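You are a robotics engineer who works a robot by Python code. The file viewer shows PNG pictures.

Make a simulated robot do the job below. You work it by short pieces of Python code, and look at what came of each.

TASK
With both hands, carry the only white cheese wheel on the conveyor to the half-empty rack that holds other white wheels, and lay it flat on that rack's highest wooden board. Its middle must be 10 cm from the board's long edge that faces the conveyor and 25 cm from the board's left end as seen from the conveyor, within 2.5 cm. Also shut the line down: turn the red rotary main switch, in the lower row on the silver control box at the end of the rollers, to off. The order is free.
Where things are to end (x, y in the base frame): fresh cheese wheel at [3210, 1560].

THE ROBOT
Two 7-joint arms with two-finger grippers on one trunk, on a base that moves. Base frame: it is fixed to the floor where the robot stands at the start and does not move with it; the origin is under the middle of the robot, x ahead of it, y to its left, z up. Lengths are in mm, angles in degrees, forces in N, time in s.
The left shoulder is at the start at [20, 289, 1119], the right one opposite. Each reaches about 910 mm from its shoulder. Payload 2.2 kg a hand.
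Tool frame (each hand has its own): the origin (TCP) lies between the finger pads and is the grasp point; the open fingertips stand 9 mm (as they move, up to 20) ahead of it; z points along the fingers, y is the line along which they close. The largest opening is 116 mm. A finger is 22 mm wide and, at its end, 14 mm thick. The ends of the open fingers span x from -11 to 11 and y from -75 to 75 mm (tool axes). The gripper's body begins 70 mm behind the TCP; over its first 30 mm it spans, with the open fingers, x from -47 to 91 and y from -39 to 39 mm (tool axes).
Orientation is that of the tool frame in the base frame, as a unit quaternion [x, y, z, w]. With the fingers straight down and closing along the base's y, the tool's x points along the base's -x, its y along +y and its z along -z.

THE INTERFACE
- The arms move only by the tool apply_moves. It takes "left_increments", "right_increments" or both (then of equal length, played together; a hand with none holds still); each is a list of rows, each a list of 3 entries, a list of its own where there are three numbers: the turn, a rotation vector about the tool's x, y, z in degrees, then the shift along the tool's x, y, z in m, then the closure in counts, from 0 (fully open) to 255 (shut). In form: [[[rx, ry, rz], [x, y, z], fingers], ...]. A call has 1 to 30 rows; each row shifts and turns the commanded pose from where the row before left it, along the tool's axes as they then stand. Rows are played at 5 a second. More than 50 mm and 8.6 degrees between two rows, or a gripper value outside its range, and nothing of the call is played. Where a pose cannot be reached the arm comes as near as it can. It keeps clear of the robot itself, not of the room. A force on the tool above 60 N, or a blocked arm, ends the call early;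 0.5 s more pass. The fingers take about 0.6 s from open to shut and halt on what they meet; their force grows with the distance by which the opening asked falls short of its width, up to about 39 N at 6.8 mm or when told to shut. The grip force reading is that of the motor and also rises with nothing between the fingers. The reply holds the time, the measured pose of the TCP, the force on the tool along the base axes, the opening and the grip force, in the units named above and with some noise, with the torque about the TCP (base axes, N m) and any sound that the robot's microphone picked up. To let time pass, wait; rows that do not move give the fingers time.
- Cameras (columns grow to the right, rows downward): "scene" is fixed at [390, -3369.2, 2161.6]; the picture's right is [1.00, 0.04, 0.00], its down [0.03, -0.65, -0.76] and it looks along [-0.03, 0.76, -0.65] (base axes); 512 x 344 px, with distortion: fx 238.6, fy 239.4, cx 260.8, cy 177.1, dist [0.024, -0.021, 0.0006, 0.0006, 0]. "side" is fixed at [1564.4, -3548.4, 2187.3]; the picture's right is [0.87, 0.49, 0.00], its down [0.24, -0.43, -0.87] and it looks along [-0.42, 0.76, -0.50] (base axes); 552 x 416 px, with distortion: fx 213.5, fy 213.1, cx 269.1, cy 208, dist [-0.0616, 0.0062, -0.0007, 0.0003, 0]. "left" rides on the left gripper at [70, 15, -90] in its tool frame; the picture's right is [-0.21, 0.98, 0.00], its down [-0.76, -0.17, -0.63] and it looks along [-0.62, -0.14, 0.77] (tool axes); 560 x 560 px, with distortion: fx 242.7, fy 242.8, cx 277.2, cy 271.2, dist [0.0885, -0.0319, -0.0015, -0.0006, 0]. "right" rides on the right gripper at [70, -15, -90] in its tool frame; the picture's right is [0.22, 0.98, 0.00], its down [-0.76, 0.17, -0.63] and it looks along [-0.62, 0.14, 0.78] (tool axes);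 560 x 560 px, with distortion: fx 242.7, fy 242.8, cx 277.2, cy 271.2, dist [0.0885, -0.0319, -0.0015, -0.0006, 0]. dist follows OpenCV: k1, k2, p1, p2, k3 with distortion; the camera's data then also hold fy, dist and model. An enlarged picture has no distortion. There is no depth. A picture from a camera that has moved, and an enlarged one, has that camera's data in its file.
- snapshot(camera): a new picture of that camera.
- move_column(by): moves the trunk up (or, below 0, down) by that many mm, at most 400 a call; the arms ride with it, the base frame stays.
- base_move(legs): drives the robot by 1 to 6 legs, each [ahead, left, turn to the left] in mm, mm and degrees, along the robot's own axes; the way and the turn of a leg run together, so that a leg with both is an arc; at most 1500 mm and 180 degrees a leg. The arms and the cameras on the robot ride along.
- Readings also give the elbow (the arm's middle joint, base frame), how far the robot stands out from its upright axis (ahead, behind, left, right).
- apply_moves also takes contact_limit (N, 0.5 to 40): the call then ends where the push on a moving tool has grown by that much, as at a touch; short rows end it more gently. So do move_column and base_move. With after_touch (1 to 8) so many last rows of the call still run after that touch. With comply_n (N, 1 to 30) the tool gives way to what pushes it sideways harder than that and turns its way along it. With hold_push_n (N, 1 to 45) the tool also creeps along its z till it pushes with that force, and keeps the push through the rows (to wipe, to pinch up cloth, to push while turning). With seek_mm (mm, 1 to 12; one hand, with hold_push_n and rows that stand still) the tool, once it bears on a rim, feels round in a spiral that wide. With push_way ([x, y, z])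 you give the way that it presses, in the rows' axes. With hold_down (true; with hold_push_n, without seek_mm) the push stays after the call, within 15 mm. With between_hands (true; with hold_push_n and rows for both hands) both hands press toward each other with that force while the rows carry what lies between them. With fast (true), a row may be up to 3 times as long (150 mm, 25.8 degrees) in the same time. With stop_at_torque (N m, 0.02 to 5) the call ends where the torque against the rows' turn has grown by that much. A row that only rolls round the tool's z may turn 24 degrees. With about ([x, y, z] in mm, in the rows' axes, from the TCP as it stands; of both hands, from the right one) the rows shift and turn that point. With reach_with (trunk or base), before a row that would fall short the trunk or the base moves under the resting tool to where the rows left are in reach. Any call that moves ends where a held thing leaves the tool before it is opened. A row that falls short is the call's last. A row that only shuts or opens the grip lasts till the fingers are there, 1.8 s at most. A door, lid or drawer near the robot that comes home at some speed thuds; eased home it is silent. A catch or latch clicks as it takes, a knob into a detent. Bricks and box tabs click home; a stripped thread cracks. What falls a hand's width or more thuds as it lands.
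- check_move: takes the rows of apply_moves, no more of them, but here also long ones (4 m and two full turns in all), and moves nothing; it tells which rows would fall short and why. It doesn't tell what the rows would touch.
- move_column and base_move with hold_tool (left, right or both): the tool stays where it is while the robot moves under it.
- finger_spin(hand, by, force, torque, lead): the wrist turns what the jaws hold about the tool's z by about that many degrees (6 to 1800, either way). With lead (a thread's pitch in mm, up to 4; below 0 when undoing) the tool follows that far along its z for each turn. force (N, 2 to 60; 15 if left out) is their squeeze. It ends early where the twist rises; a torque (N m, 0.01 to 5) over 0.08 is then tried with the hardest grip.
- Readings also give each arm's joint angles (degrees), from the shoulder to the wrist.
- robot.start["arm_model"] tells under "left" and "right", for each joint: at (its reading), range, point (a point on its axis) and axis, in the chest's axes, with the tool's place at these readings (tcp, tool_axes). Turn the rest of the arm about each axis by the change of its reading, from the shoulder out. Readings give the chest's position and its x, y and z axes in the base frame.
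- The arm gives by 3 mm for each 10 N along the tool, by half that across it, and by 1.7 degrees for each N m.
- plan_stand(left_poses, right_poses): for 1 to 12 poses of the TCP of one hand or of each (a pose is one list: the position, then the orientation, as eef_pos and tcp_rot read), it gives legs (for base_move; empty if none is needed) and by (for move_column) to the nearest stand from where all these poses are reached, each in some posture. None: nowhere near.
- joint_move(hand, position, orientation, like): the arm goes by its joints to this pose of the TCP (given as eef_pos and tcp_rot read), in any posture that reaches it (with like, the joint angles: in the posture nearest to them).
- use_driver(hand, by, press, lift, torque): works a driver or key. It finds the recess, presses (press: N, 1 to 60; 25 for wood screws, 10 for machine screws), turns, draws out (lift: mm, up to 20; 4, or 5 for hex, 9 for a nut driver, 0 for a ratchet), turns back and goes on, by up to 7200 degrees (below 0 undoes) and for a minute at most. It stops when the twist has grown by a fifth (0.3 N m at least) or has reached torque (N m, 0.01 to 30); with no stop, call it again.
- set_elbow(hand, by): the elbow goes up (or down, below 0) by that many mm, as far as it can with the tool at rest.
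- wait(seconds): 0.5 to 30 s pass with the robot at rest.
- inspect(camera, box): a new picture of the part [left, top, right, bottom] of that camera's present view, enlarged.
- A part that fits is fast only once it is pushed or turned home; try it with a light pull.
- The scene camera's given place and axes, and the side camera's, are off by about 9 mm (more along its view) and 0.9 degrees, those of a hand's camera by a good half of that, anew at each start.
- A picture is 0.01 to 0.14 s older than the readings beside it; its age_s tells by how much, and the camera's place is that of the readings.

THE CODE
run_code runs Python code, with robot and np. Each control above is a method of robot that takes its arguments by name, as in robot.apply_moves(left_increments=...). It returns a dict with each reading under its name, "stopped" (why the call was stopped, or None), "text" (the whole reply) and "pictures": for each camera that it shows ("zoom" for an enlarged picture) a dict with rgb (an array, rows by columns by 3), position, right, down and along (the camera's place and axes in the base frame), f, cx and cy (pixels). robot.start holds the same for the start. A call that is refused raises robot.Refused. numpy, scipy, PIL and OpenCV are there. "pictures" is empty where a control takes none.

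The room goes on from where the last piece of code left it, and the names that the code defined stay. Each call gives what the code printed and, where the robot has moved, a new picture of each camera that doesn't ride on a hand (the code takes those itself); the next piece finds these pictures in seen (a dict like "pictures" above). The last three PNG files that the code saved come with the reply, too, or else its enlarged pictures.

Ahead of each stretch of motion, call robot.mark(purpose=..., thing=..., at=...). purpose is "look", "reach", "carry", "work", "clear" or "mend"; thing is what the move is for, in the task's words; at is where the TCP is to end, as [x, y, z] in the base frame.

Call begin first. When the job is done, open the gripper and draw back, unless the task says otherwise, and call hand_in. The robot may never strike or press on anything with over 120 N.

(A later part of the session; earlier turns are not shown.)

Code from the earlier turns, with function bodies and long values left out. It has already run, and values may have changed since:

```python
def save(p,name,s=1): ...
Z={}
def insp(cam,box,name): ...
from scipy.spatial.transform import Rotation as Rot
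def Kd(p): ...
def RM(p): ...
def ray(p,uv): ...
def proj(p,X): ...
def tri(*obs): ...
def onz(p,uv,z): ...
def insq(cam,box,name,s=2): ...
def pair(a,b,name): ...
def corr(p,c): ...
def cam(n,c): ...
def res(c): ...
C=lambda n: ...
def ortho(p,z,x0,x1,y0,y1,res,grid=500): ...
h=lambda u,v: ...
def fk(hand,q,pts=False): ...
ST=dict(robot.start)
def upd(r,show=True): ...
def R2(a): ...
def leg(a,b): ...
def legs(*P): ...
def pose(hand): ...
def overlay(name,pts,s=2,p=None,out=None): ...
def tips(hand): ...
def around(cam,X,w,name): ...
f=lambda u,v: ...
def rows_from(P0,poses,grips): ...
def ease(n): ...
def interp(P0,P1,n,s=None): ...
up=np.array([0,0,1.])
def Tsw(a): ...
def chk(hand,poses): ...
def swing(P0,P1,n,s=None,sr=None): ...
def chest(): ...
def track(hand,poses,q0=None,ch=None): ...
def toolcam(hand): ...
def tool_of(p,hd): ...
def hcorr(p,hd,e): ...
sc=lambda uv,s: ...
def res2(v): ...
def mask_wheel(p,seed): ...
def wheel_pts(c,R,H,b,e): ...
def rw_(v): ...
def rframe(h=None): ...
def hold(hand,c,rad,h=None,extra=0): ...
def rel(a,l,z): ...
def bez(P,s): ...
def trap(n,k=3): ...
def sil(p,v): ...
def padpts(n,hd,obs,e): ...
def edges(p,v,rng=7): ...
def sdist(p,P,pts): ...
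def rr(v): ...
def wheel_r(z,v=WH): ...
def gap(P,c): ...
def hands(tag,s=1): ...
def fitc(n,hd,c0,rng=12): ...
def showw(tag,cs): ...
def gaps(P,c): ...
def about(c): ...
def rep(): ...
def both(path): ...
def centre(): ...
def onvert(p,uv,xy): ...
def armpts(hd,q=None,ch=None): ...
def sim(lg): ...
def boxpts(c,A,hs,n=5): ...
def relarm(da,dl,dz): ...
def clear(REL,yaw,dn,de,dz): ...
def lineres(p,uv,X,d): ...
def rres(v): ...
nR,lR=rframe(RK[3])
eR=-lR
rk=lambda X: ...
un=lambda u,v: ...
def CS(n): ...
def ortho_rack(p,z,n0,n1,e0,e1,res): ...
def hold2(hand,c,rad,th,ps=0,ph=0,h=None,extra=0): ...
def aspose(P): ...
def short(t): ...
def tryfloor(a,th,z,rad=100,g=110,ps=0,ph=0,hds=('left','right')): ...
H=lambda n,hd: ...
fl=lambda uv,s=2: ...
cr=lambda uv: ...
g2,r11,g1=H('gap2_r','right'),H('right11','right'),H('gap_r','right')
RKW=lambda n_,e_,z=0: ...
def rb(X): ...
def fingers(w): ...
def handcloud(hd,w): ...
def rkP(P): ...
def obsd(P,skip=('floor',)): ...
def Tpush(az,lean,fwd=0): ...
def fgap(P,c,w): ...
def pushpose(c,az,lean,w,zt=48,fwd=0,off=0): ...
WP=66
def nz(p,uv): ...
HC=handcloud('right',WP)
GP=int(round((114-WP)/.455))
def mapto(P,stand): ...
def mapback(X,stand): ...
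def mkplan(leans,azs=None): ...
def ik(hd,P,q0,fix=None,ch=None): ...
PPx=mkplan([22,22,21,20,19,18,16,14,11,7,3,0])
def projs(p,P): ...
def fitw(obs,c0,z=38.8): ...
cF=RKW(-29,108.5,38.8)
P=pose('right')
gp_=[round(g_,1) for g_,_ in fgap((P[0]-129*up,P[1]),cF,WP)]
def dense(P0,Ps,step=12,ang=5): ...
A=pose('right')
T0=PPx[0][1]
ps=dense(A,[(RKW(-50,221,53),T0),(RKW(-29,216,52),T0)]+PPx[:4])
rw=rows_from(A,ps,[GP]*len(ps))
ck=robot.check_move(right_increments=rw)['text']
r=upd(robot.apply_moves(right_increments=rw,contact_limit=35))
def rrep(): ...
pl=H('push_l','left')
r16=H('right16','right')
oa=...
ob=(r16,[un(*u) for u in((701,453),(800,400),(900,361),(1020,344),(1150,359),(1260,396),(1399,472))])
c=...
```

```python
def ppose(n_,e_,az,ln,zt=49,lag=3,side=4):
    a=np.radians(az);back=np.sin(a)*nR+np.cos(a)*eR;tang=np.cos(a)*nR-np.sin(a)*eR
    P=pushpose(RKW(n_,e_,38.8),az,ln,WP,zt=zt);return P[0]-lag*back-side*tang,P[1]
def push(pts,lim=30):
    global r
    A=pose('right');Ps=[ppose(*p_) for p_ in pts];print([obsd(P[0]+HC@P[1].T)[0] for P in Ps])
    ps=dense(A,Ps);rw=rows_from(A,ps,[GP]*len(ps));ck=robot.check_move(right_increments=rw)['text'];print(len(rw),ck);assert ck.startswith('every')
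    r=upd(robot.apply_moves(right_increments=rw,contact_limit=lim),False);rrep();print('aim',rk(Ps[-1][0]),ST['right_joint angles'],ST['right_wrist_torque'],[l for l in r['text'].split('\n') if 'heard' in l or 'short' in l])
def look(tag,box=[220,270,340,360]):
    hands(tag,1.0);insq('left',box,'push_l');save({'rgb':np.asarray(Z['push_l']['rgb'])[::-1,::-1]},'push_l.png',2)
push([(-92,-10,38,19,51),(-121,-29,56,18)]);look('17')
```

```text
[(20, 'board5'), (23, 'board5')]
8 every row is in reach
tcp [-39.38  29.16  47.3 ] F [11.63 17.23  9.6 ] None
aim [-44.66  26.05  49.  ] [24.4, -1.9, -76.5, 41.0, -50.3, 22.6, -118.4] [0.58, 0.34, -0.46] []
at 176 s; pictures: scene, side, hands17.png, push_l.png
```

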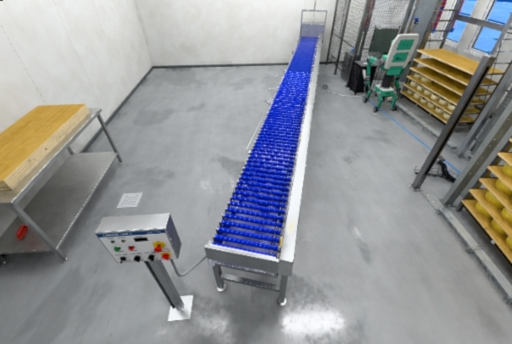

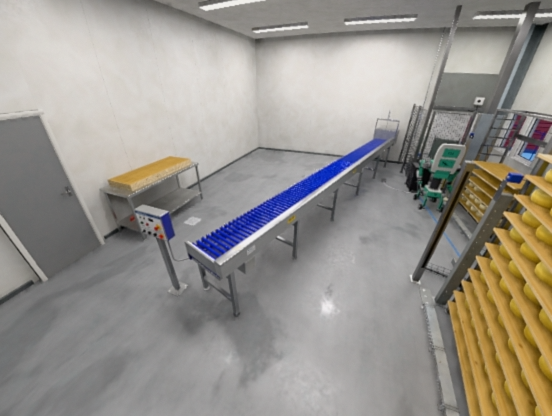

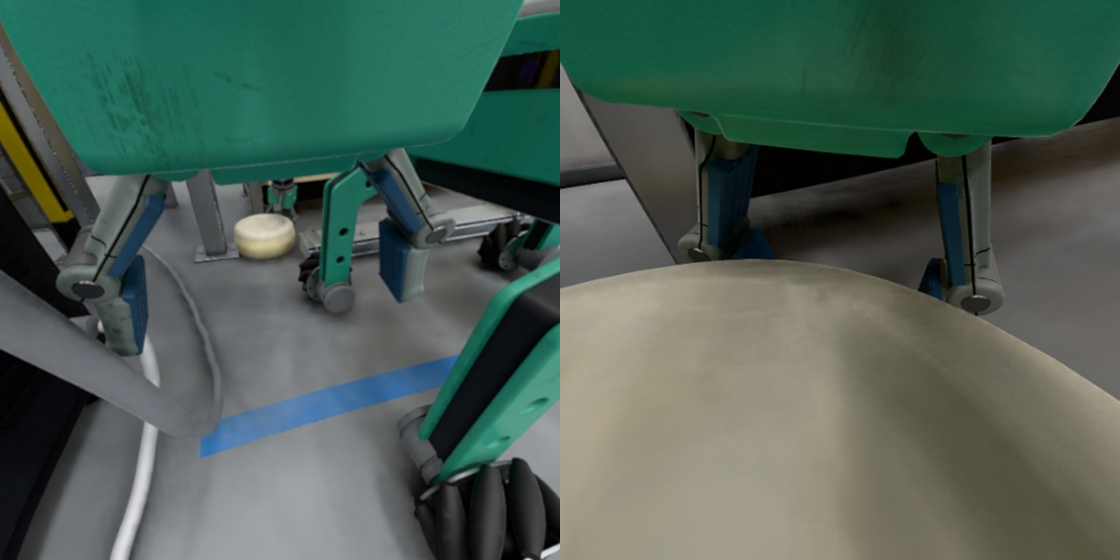

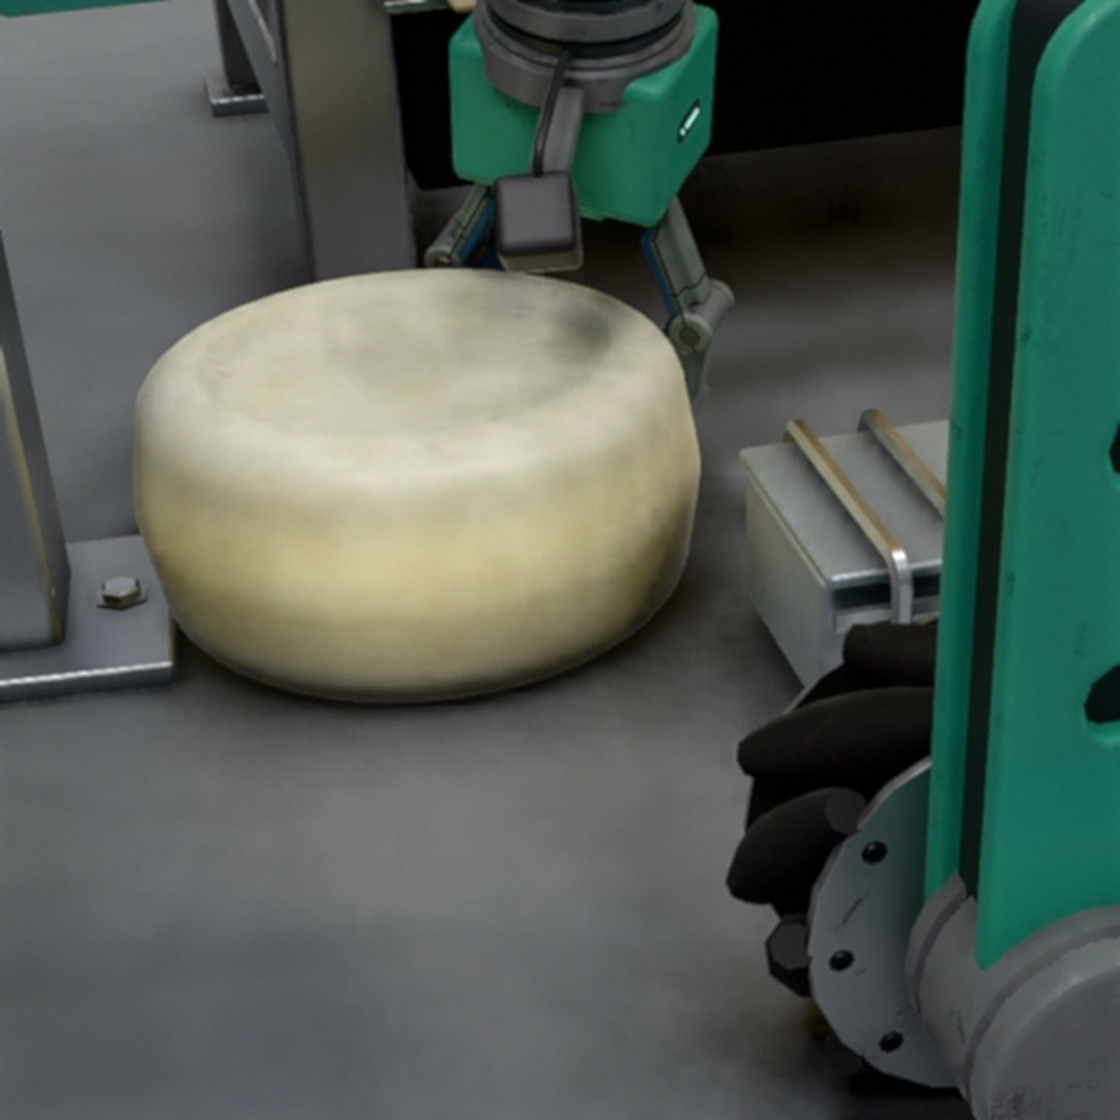

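```python
un1=lambda u,v:(559-(u%560),559-v)
pl=H('push_l','left');r17=H('right17','right')
oa=(pl,[fl(u) for u in((133,480),(140,390),(230,315),(430,268),(600,292),(680,360),(701,470),(685,580),(560,672),(400,704),(250,680),(165,600))])
ob=(r17,[un1(*u) for u in((561,288),(660,267),(760,260),(860,274),(920,292),(1000,328),(1119,402))])
for o in([oa],[ob],[oa,ob]):
    c,e=fitw(o,RKW(-110,-30));print(rk(c),e)
print([(round(g_,1),round(np.degrees(np.arctan2(q@nR,q@eR))),round(q[2]+38.8)) for g_,q in fgap(pose('right'),c,WP)])
F=np.array(ST['right_force']);M=np.array(ST['right_wrist_torque'])*1000;p0=np.cross(F,M)/(F@F);u=F/np.linalg.norm(F);X,T=pose('right')
print('line of force in tool',[(T.T@(p0+t*u)).round() for t in(-30,-15,0,15)])
print(np.degrees(Rot.from_matrix(T@Tpush(56,18).T).as_rotvec()))
```

```text
[-113.15  -38.65   38.8 ] [ 0.2  0.3  0.7  2.6  0.9 -0.2  0.4  0.9  0.   1.3  0.8  0.3]
[-111.87  -40.19   38.8 ] [ 1.5  0.6 -0.6 -1.2 -0.4  0.5  1. ]
[-113.16  -38.91   38.8 ] [-0.   0.1  0.6  2.6  1.   0.   0.6  1.1  0.1  1.2  0.7  0.   1.9  1.  -0.4 -1.4 -0.9 -0.3  0.1]
[(np.float64(8.9), 23, 70), (np.float64(-2.8), 68, 69)]
line of force in tool [array([ 25.,  37., -14.]), array([ 11.,  33., -17.]), array([ -3.,  29., -21.]), array([-17.,  25., -25.])]
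[ 0.42  0.1  -0.55]
at 176 s; pictures: none, as the robot has not moved
```

```python
push([(-122,-36,66,18,53,4,0),(-148,-36,77,15,53,4,1),(-175,-39,84,12,52,4,2),(-215,-46,85,8,50,4,2)],lim=20);look('18',[215,250,345,350])
```

```text
[(14, 'board5'), (36, 'board5'), (54, 'plate'), (43, 'rail')]
13 every row is in reach
tcp [-39.38  25.08  46.9 ] F [ 0.2  -0.47 -0.1 ] stopped in row 2 (right hand): the force on the tool changed by as much as was asked; the commanded pose now lies on the row's line, as far along as the tool got
aim [-124.33  -36.01   50.  ] [24.6, -1.3, -76.7, 40.2, -51.6, 23.1, -118.6] [0.0, -0.02, 0.01] []
at 177 s; pictures: scene, side, hands18.png, push_l.png
```

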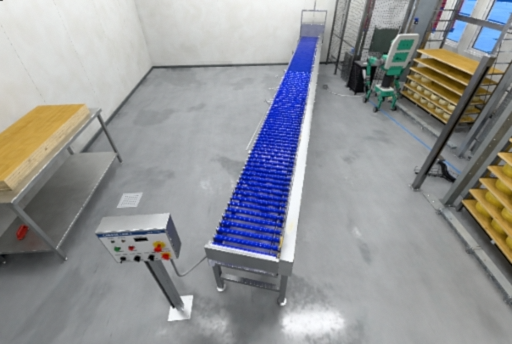

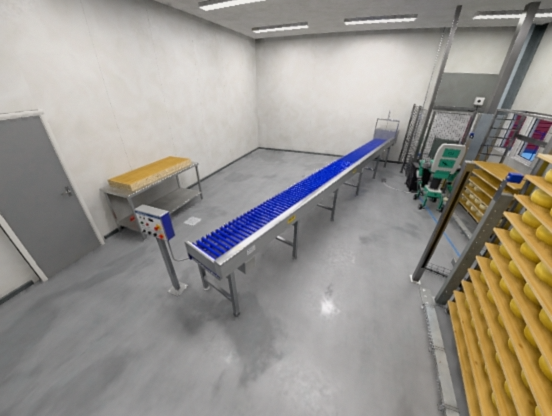

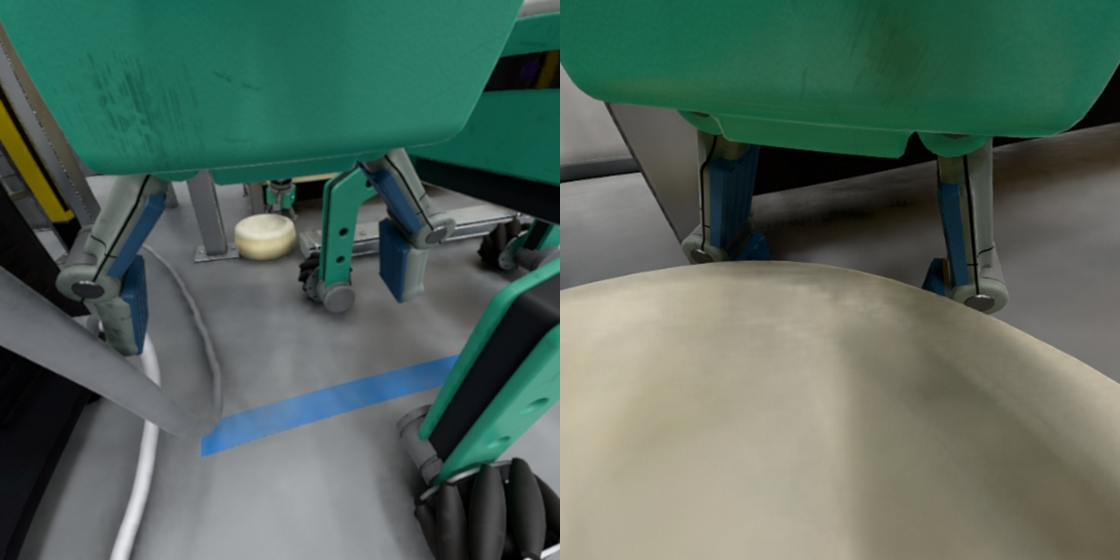

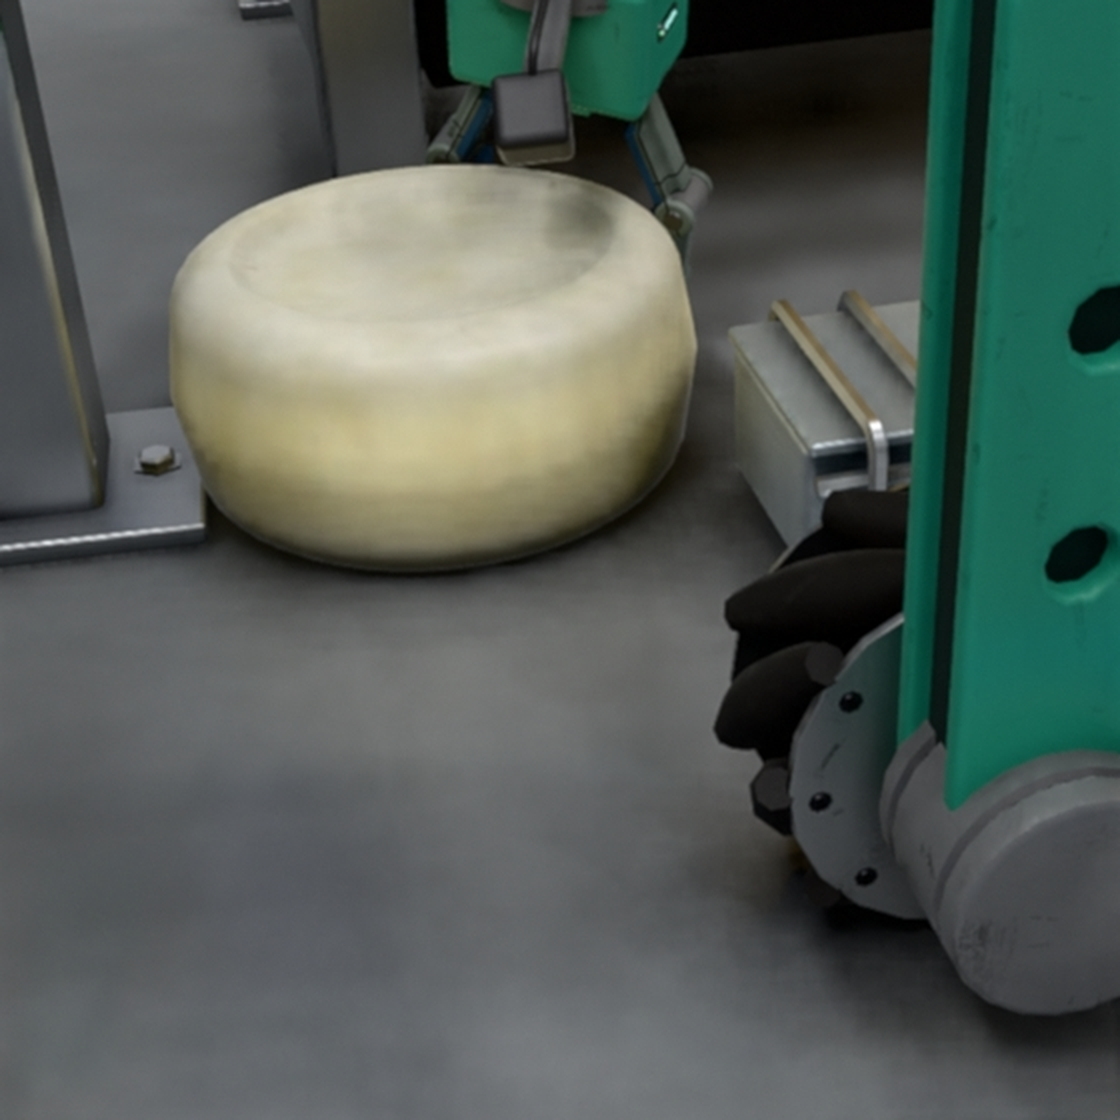

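```python
pl=H('push_l','left');r18=H('right18','right')
oa=(pl,[fl(u) for u in((169,370),(180,272),(270,200),(450,164),(600,185),(675,245),(697,350),(682,445),(560,545),(420,572),(280,550),(200,480))])
ob=(r18,[un1(*u) for u in((561,288),(660,268),(760,261),(860,272),(940,297),(1020,331),(1119,386))])
c,e=fitw([oa,ob],RKW(-113,-38));print(rk(c),e);n0,e0=rk(c)[:2]
push([(n0,e0,57,18,51,-3,0),(n0,e0,65,18,55,-3,0),(n0,e0,73,18,58,-1,0),(-132,-36,78,16,57,4,2),(-155,-37,84,14,55,4,3),(-180,-40,87,11,53,4,3),(-215,-46,87,8,50,4,2)],lim=25);look('19',[205,230,355,350])
```

```text
[-118.98  -39.07   38.8 ] [-0.2 -0.6  1.8  2.8  1.6  0.3  1.   0.2  0.7  1.6  0.8  0.1  2.1  1.  -0.4 -1.2 -1.2 -0.6 -0.3]
[(13, 'board5'), (6, 'board5'), (8, 'board5'), (22, 'board5'), (41, 'board5'), (50, 'plate'), (43, 'plate')]
16 every row is in reach
tcp [-116.69  -37.88   53.1 ] F [8.51 2.32 7.2 ] None
aim [-124.04  -39.2    50.  ] [28.2, -5.6, -82.6, 40.2, -52.0, 33.0, -142.4] [0.02, 0.2, 0.06] []
at 183 s; pictures: scene, side, hands19.png, push_l.png
```

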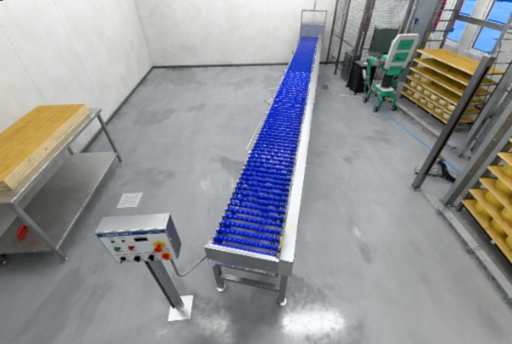

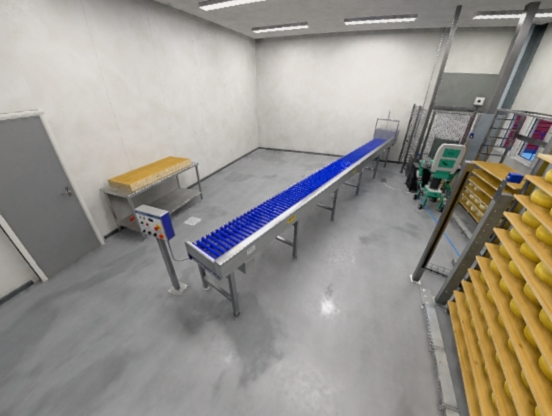

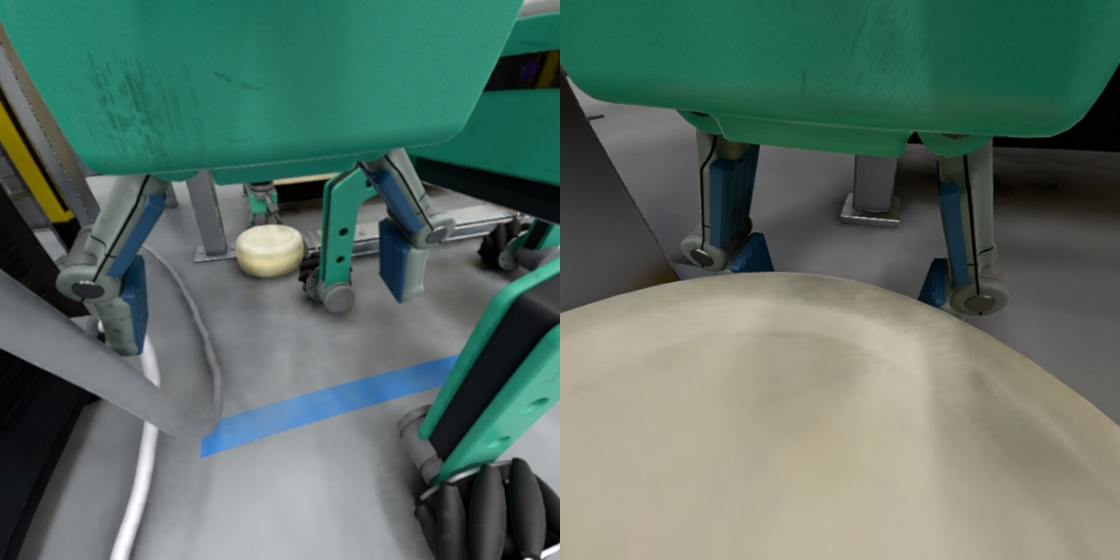

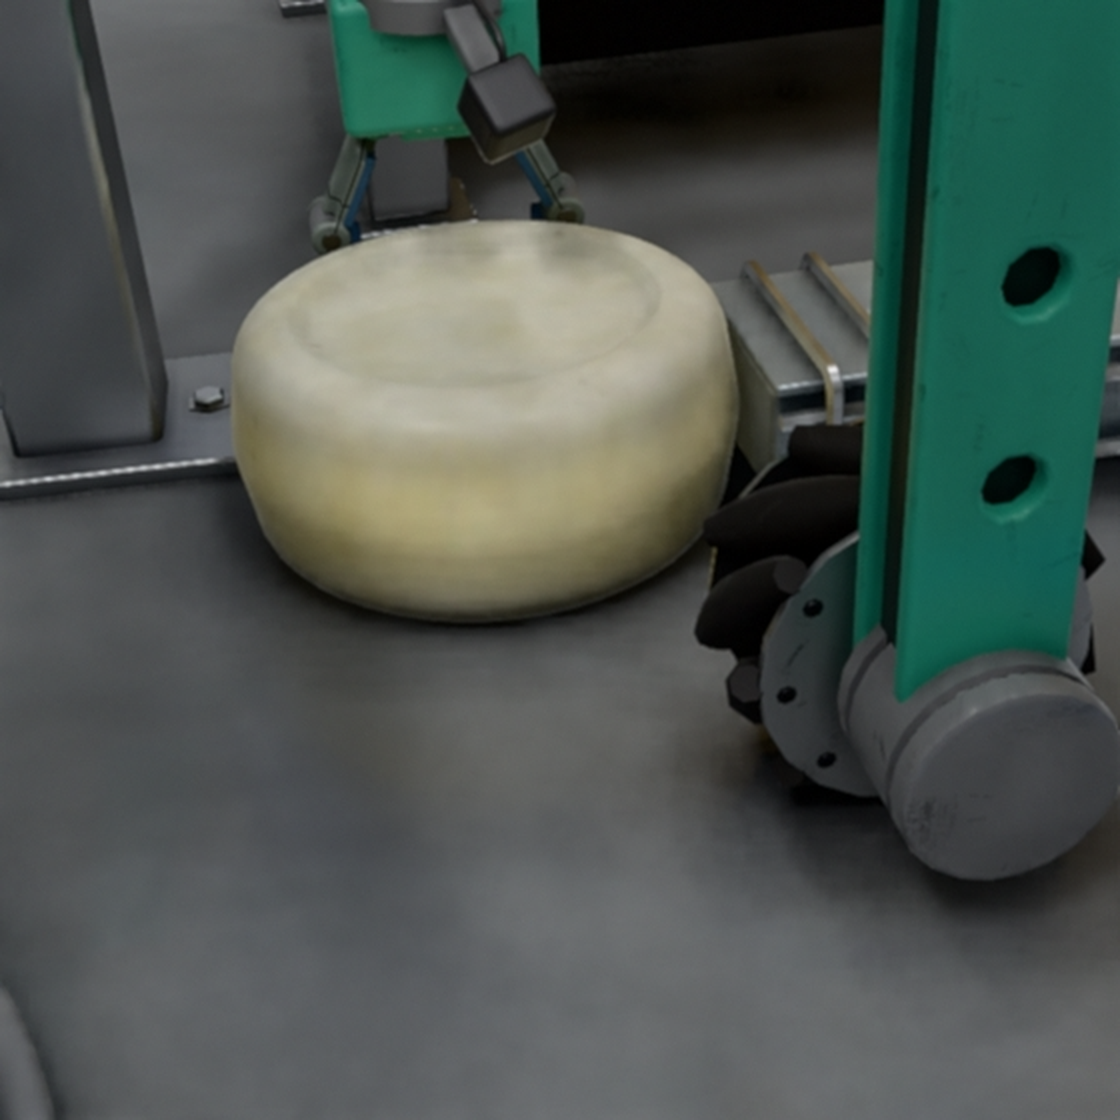

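```python
r9=H('right9','right')
X,e=tri((r9,un(878,432)),(r11,un(943,290)),(CS('f3_s'),sc((235,315),2)));print('handle bottom',rk(X),e)
X,e=tri((r11,un(942,237)),(CS('f3_s'),sc((226,232),2)));print('handle top',rk(X),e)
def curve3(pa,A_,pb,B_):
    B_=np.array(B_,float);Bd=np.concatenate([np.linspace(a,b,30) for a,b in zip(B_,B_[1:])])
    for a in A_:
        c=[tri((pa,a),(pb,b)) for b in Bd];X,e=min(c,key=lambda t:t[1][0]);print('  cable',rk(X).round(),e)
curve3(CS('f3_s'),[sc(u,2) for u in((234,370),(234,420),(243,452))],r9,[un(*u) for u in((878,432),(880,455),(892,483),(908,505),(930,517),(960,521))])
P=pose('left');print('left hand extent',rkP(P[0]+handcloud('left',113)@P[1].T).min(0),rk(np.array(ST['left_elbow'])))
pl=H('push_l','left')
c,e=fitw([(pl,[fl(u) for u in((231,410),(245,320),(330,250),(500,219),(650,243),(720,300),(739,410),(720,505),(620,595),(480,624),(340,600),(260,520))])],RKW(-210,-44));print(rk(c),e)
```

```text
handle bottom [-766.76 -211.07  408.83] [10.9, 23.6, 13.6]
handle top [-795.94 -290.1   556.28] [5.2, 5.2]
  cable [-748. -181.  281.] [0.3, 0.3]
  cable [-717. -175.  166.] [0.5, 0.5]
  cable [-671. -175.   88.] [0.4, 0.4]
left hand extent [-841.6  -178.92  256.4 ] [-836.28 -104.9   803.3 ]
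[-209.91  -39.15   38.8 ] [ 0.1  0.3  3.   2.3  1.1  0.5  0.3 -0.4  1.6  1.8  1.  -0.3]
at 183 s; pictures: none, as the robot has not moved
```

```python
r13=H('right13','right');l15=H('left15','left')
pts=[sc(u,2) for u in((235,330),(234,370),(234,420),(243,452))]
curve3(CS('f3_s'),pts,r13,[un(*u) for u in((1300,290),(1232,375),(1200,440),(1175,520),(1158,610),(1150,699))])
curve3(CS('f3_s'),pts,l15,[un(*u) for u in((-150,300),(0,395),(100,455),(200,512),(245,535),(268,525))])
print(tri((r13,un(1335,275)),(CS('f3_s'),sc((235,312),2))),rk(tri((r13,un(1335,275)),(CS('f3_s'),sc((235,312),2)))[0]))
insq('scene',[350,75,410,120],'f4_s');insq('side',[398,165,452,210],'f4_d');
```

```text
cable [-768. -190.  368.] [0.2, 0.2]
  cable [-751. -177.  283.] [0.2, 0.2]
  cable [-715. -177.  165.] [0.5, 0.5]
  cable [-669. -178.   86.] [0.3, 0.3]
  cable [-834.  -98.  402.] [8.9, 8.9]
  cable [-764. -156.  291.] [0.0, 0.0]
  cable [-719. -167.  170.] [2.2, 2.2]
  cable [-640. -223.   66.] [0.0, 0.0]
(array([2270.78, 1838.11,  405.99]), [3.6, 3.6]) [-770.28 -208.14  405.99]
at 183 s; pictures: f4_s.png, f4_d.png
```

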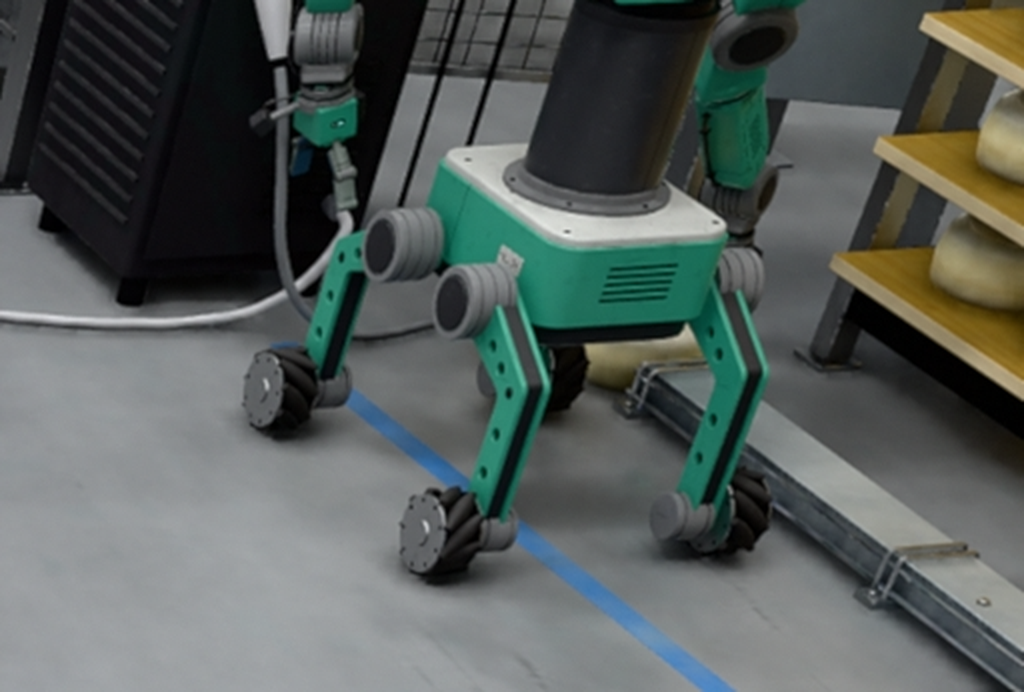

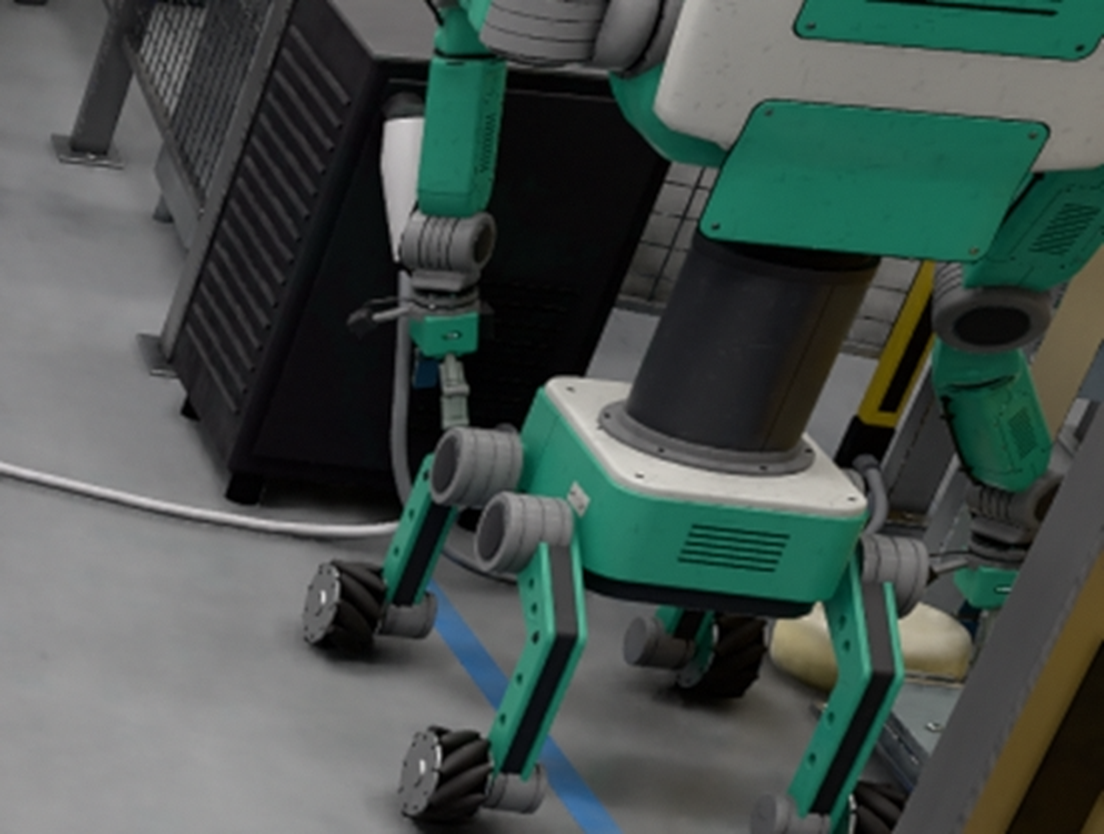

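```python
f_,l_=rframe();A=pose('left');ps=interp(A,(A[0]-45*f_,A[1]),4);rw=rows_from(A,ps,[60,110,150,150])
ck=robot.check_move(left_increments=rw)['text'];print(ck);assert ck.startswith('every')
r=upd(robot.apply_moves(left_increments=rw),False);rrep();P=pose('left');emin=rkP(P[0]+handcloud('left',ST['left_width'])@P[1].T)[:,1].min();print(ST['left_width'],emin,ST['left_joint angles'],ST['left_force'])
assert emin>-125
r=upd(robot.base_move(legs=[[4,100,0]],contact_limit=25));rrep()
look('20',[205,200,385,350])
```

```text
every row is in reach
tcp [-116.69  -37.88   52.7 ] F [7.86 1.48 6.1 ] None
46.6 -112.63641359574187 [86.6, -11.4, 6.5, 98.7, -26.9, 16.7, -52.8] [0.4, 0.0, 0.2]
t: 188.4
left_eef_pos: [2250.6, 1685.1, 270.2]
left_tcp_rot: [-0.101, 0.986, 0.012, 0.129]
left_force: [-0.4, 0.0, -0.1]
left_wrist_torque: [0.0, 0.04, 0.0]
left_width: 46.6
left_grip_force: 0.1
left_joint angles: [86.7, -11.4, 6.6, 98.7, -26.9, 16.6, -52.8]
left_elbow: [2157.9, 1709.3, 806.7]
right_eef_pos: [2846.6, 1783.5, 52.4]
right_tcp_rot: [-0.074, 0.995, 0.011, 0.072]
right_force: [10.6, 2.4, 1.5]
right_wrist_torque: [-0.14, 0.22, -0.03]
right_width: 66.3
right_grip_force: 0.8
right_joint angles: [28.1, -5.5, -82.7, 39.7, -52.6, 32.6, -141.6]
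right_elbow: [2679.8, 1626.4, 533.0]
trunk travel left (down, up): [0.0, 490.0]
robot x, y, heading: [2440.3, 1385.9, 101.3]
stands out: [445.0, 312.0, 355.0, 513.0]
chest position: [2438.9, 1391.0, 855.1]
chest axes: [[-0.1973, 0.9803, -0.0034], [-0.9803, -0.1973, 0.0011], [0.0004, 0.0036, 1.0]]
tcp [-216.49  -41.2    52.4 ] F [10.87 -0.27  1.5 ] None
at 188 s; pictures: scene, side, hands20.png, push_l.png
```

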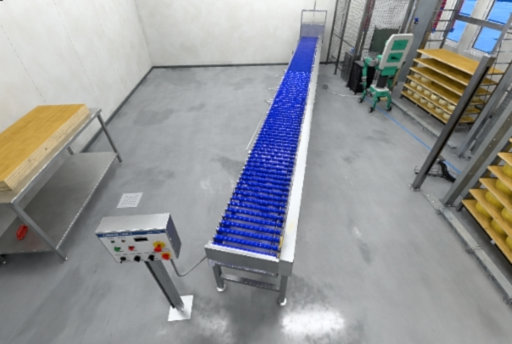

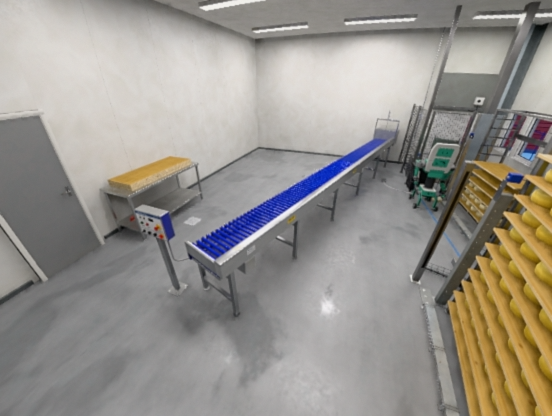

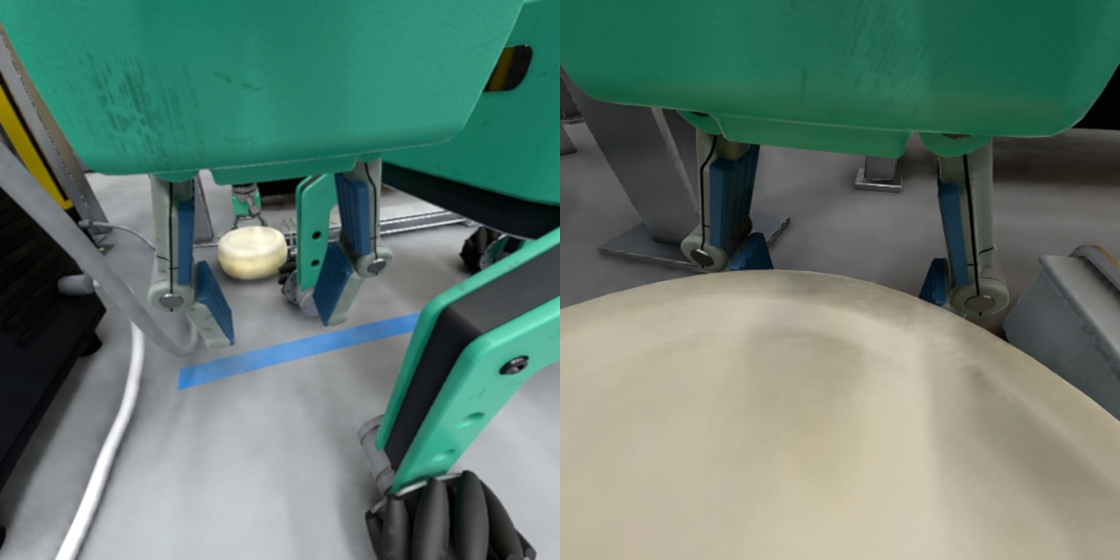

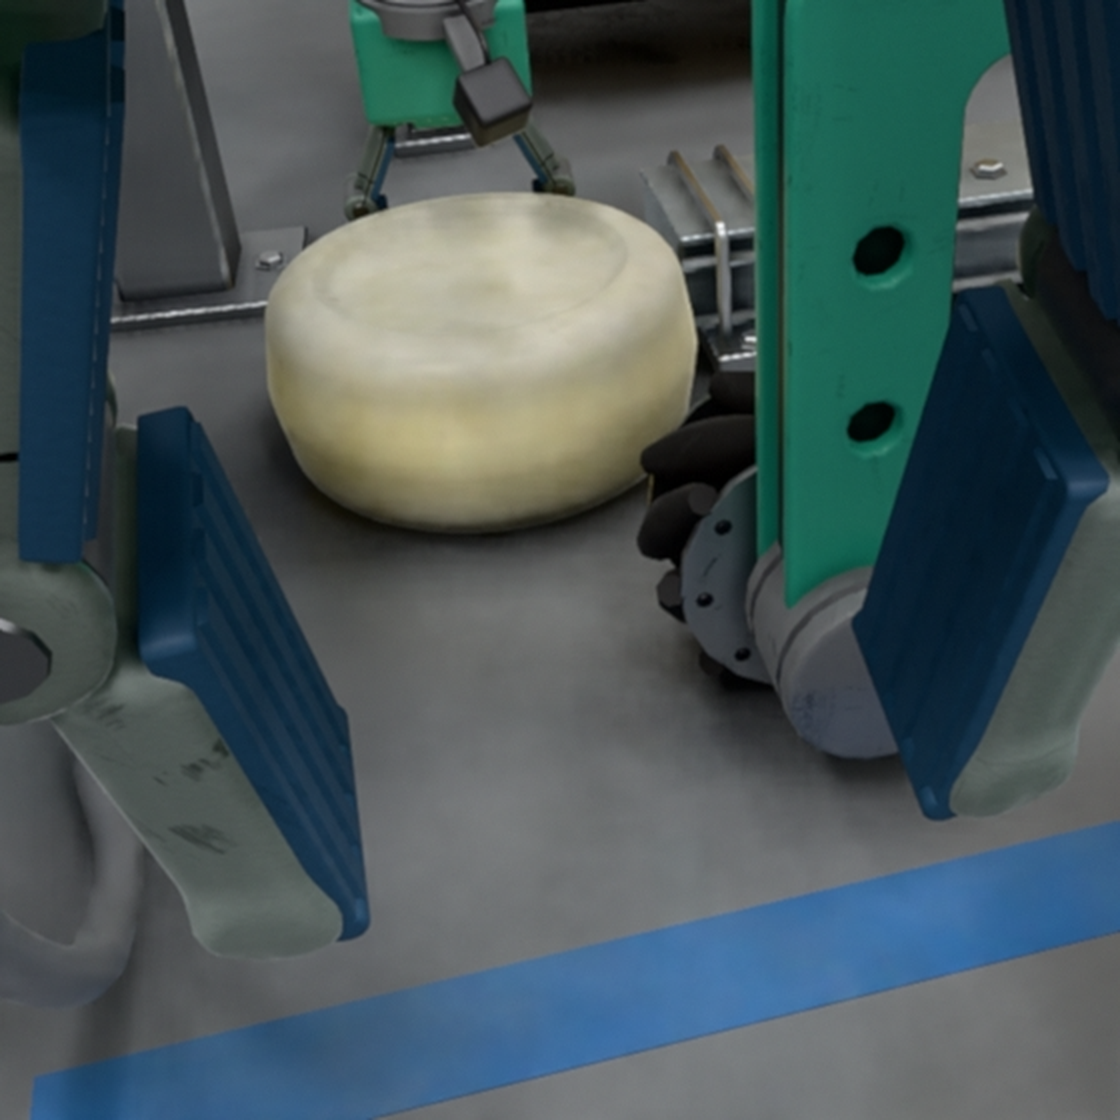

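```python
lg=[[-202,135,30]];tr=sim(lg)
cor=np.array([[np.r_[x[:2]+R2(x[2])@np.array(c),30] for c in((278,225),(278,-225),(-278,225),(-278,-225))] for x in tr]).reshape(-1,3);print(obsd(cor))
P=pose('right');cl=np.array([rb(x) for x in P[0]+HC[::7]@P[1].T]);print(obsd(np.vstack([np.c_[x[:2]+cl[:,:2]@R2(x[2]).T,cl[:,2]] for x in tr])))
r=upd(robot.base_move(legs=lg,contact_limit=25));rrep();print(rk(np.r_[ST['robot x, y, heading'][:2],0]))
look('21',[235,240,375,350]);insq('side',[398,170,462,220],'f5_d');
```

```text
[(159, 'rail'), (340, 'plate')]
[(43, 'rail'), (71, 'plate')]
t: 197.4
left_eef_pos: [2097.2, 1311.9, 270.0]
left_tcp_rot: [-0.351, 0.927, 0.044, 0.121]
left_force: [0.3, -0.7, -0.8]
left_wrist_torque: [0.0, -0.01, 0.0]
left_width: 46.6
left_grip_force: 0.1
left_joint angles: [86.7, -11.4, 6.6, 98.7, -26.9, 16.7, -52.8]
left_elbow: [2001.7, 1288.2, 802.0]
right_eef_pos: [2568.0, 1697.8, 54.1]
right_tcp_rot: [-0.325, 0.943, 0.028, 0.068]
right_force: [5.2, 5.6, 3.2]
right_wrist_torque: [-0.02, 0.19, -0.15]
right_width: 66.3
right_grip_force: 0.5
right_joint angles: [28.2, -5.1, -82.6, 39.8, -52.3, 32.8, -141.8]
right_elbow: [2497.8, 1480.6, 534.1]
trunk travel left (down, up): [0.0, 490.0]
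robot x, y, heading: [2409.1, 1149.6, 131.2]
stands out: [444.0, 310.0, 355.0, 518.0]
chest position: [2407.1, 1151.4, 855.5]
chest axes: [[-0.6598, 0.7514, -0.0033], [-0.7514, -0.6598, 0.001], [-0.0015, 0.0032, 1.0]]
tcp [-506.51  -12.04   54.1 ] F [ 6.2  -4.47  3.2 ] None
[-770.26  494.13    0.  ]
at 197 s; pictures: scene, side, hands21.png, push_l.png, f5_d.png
```

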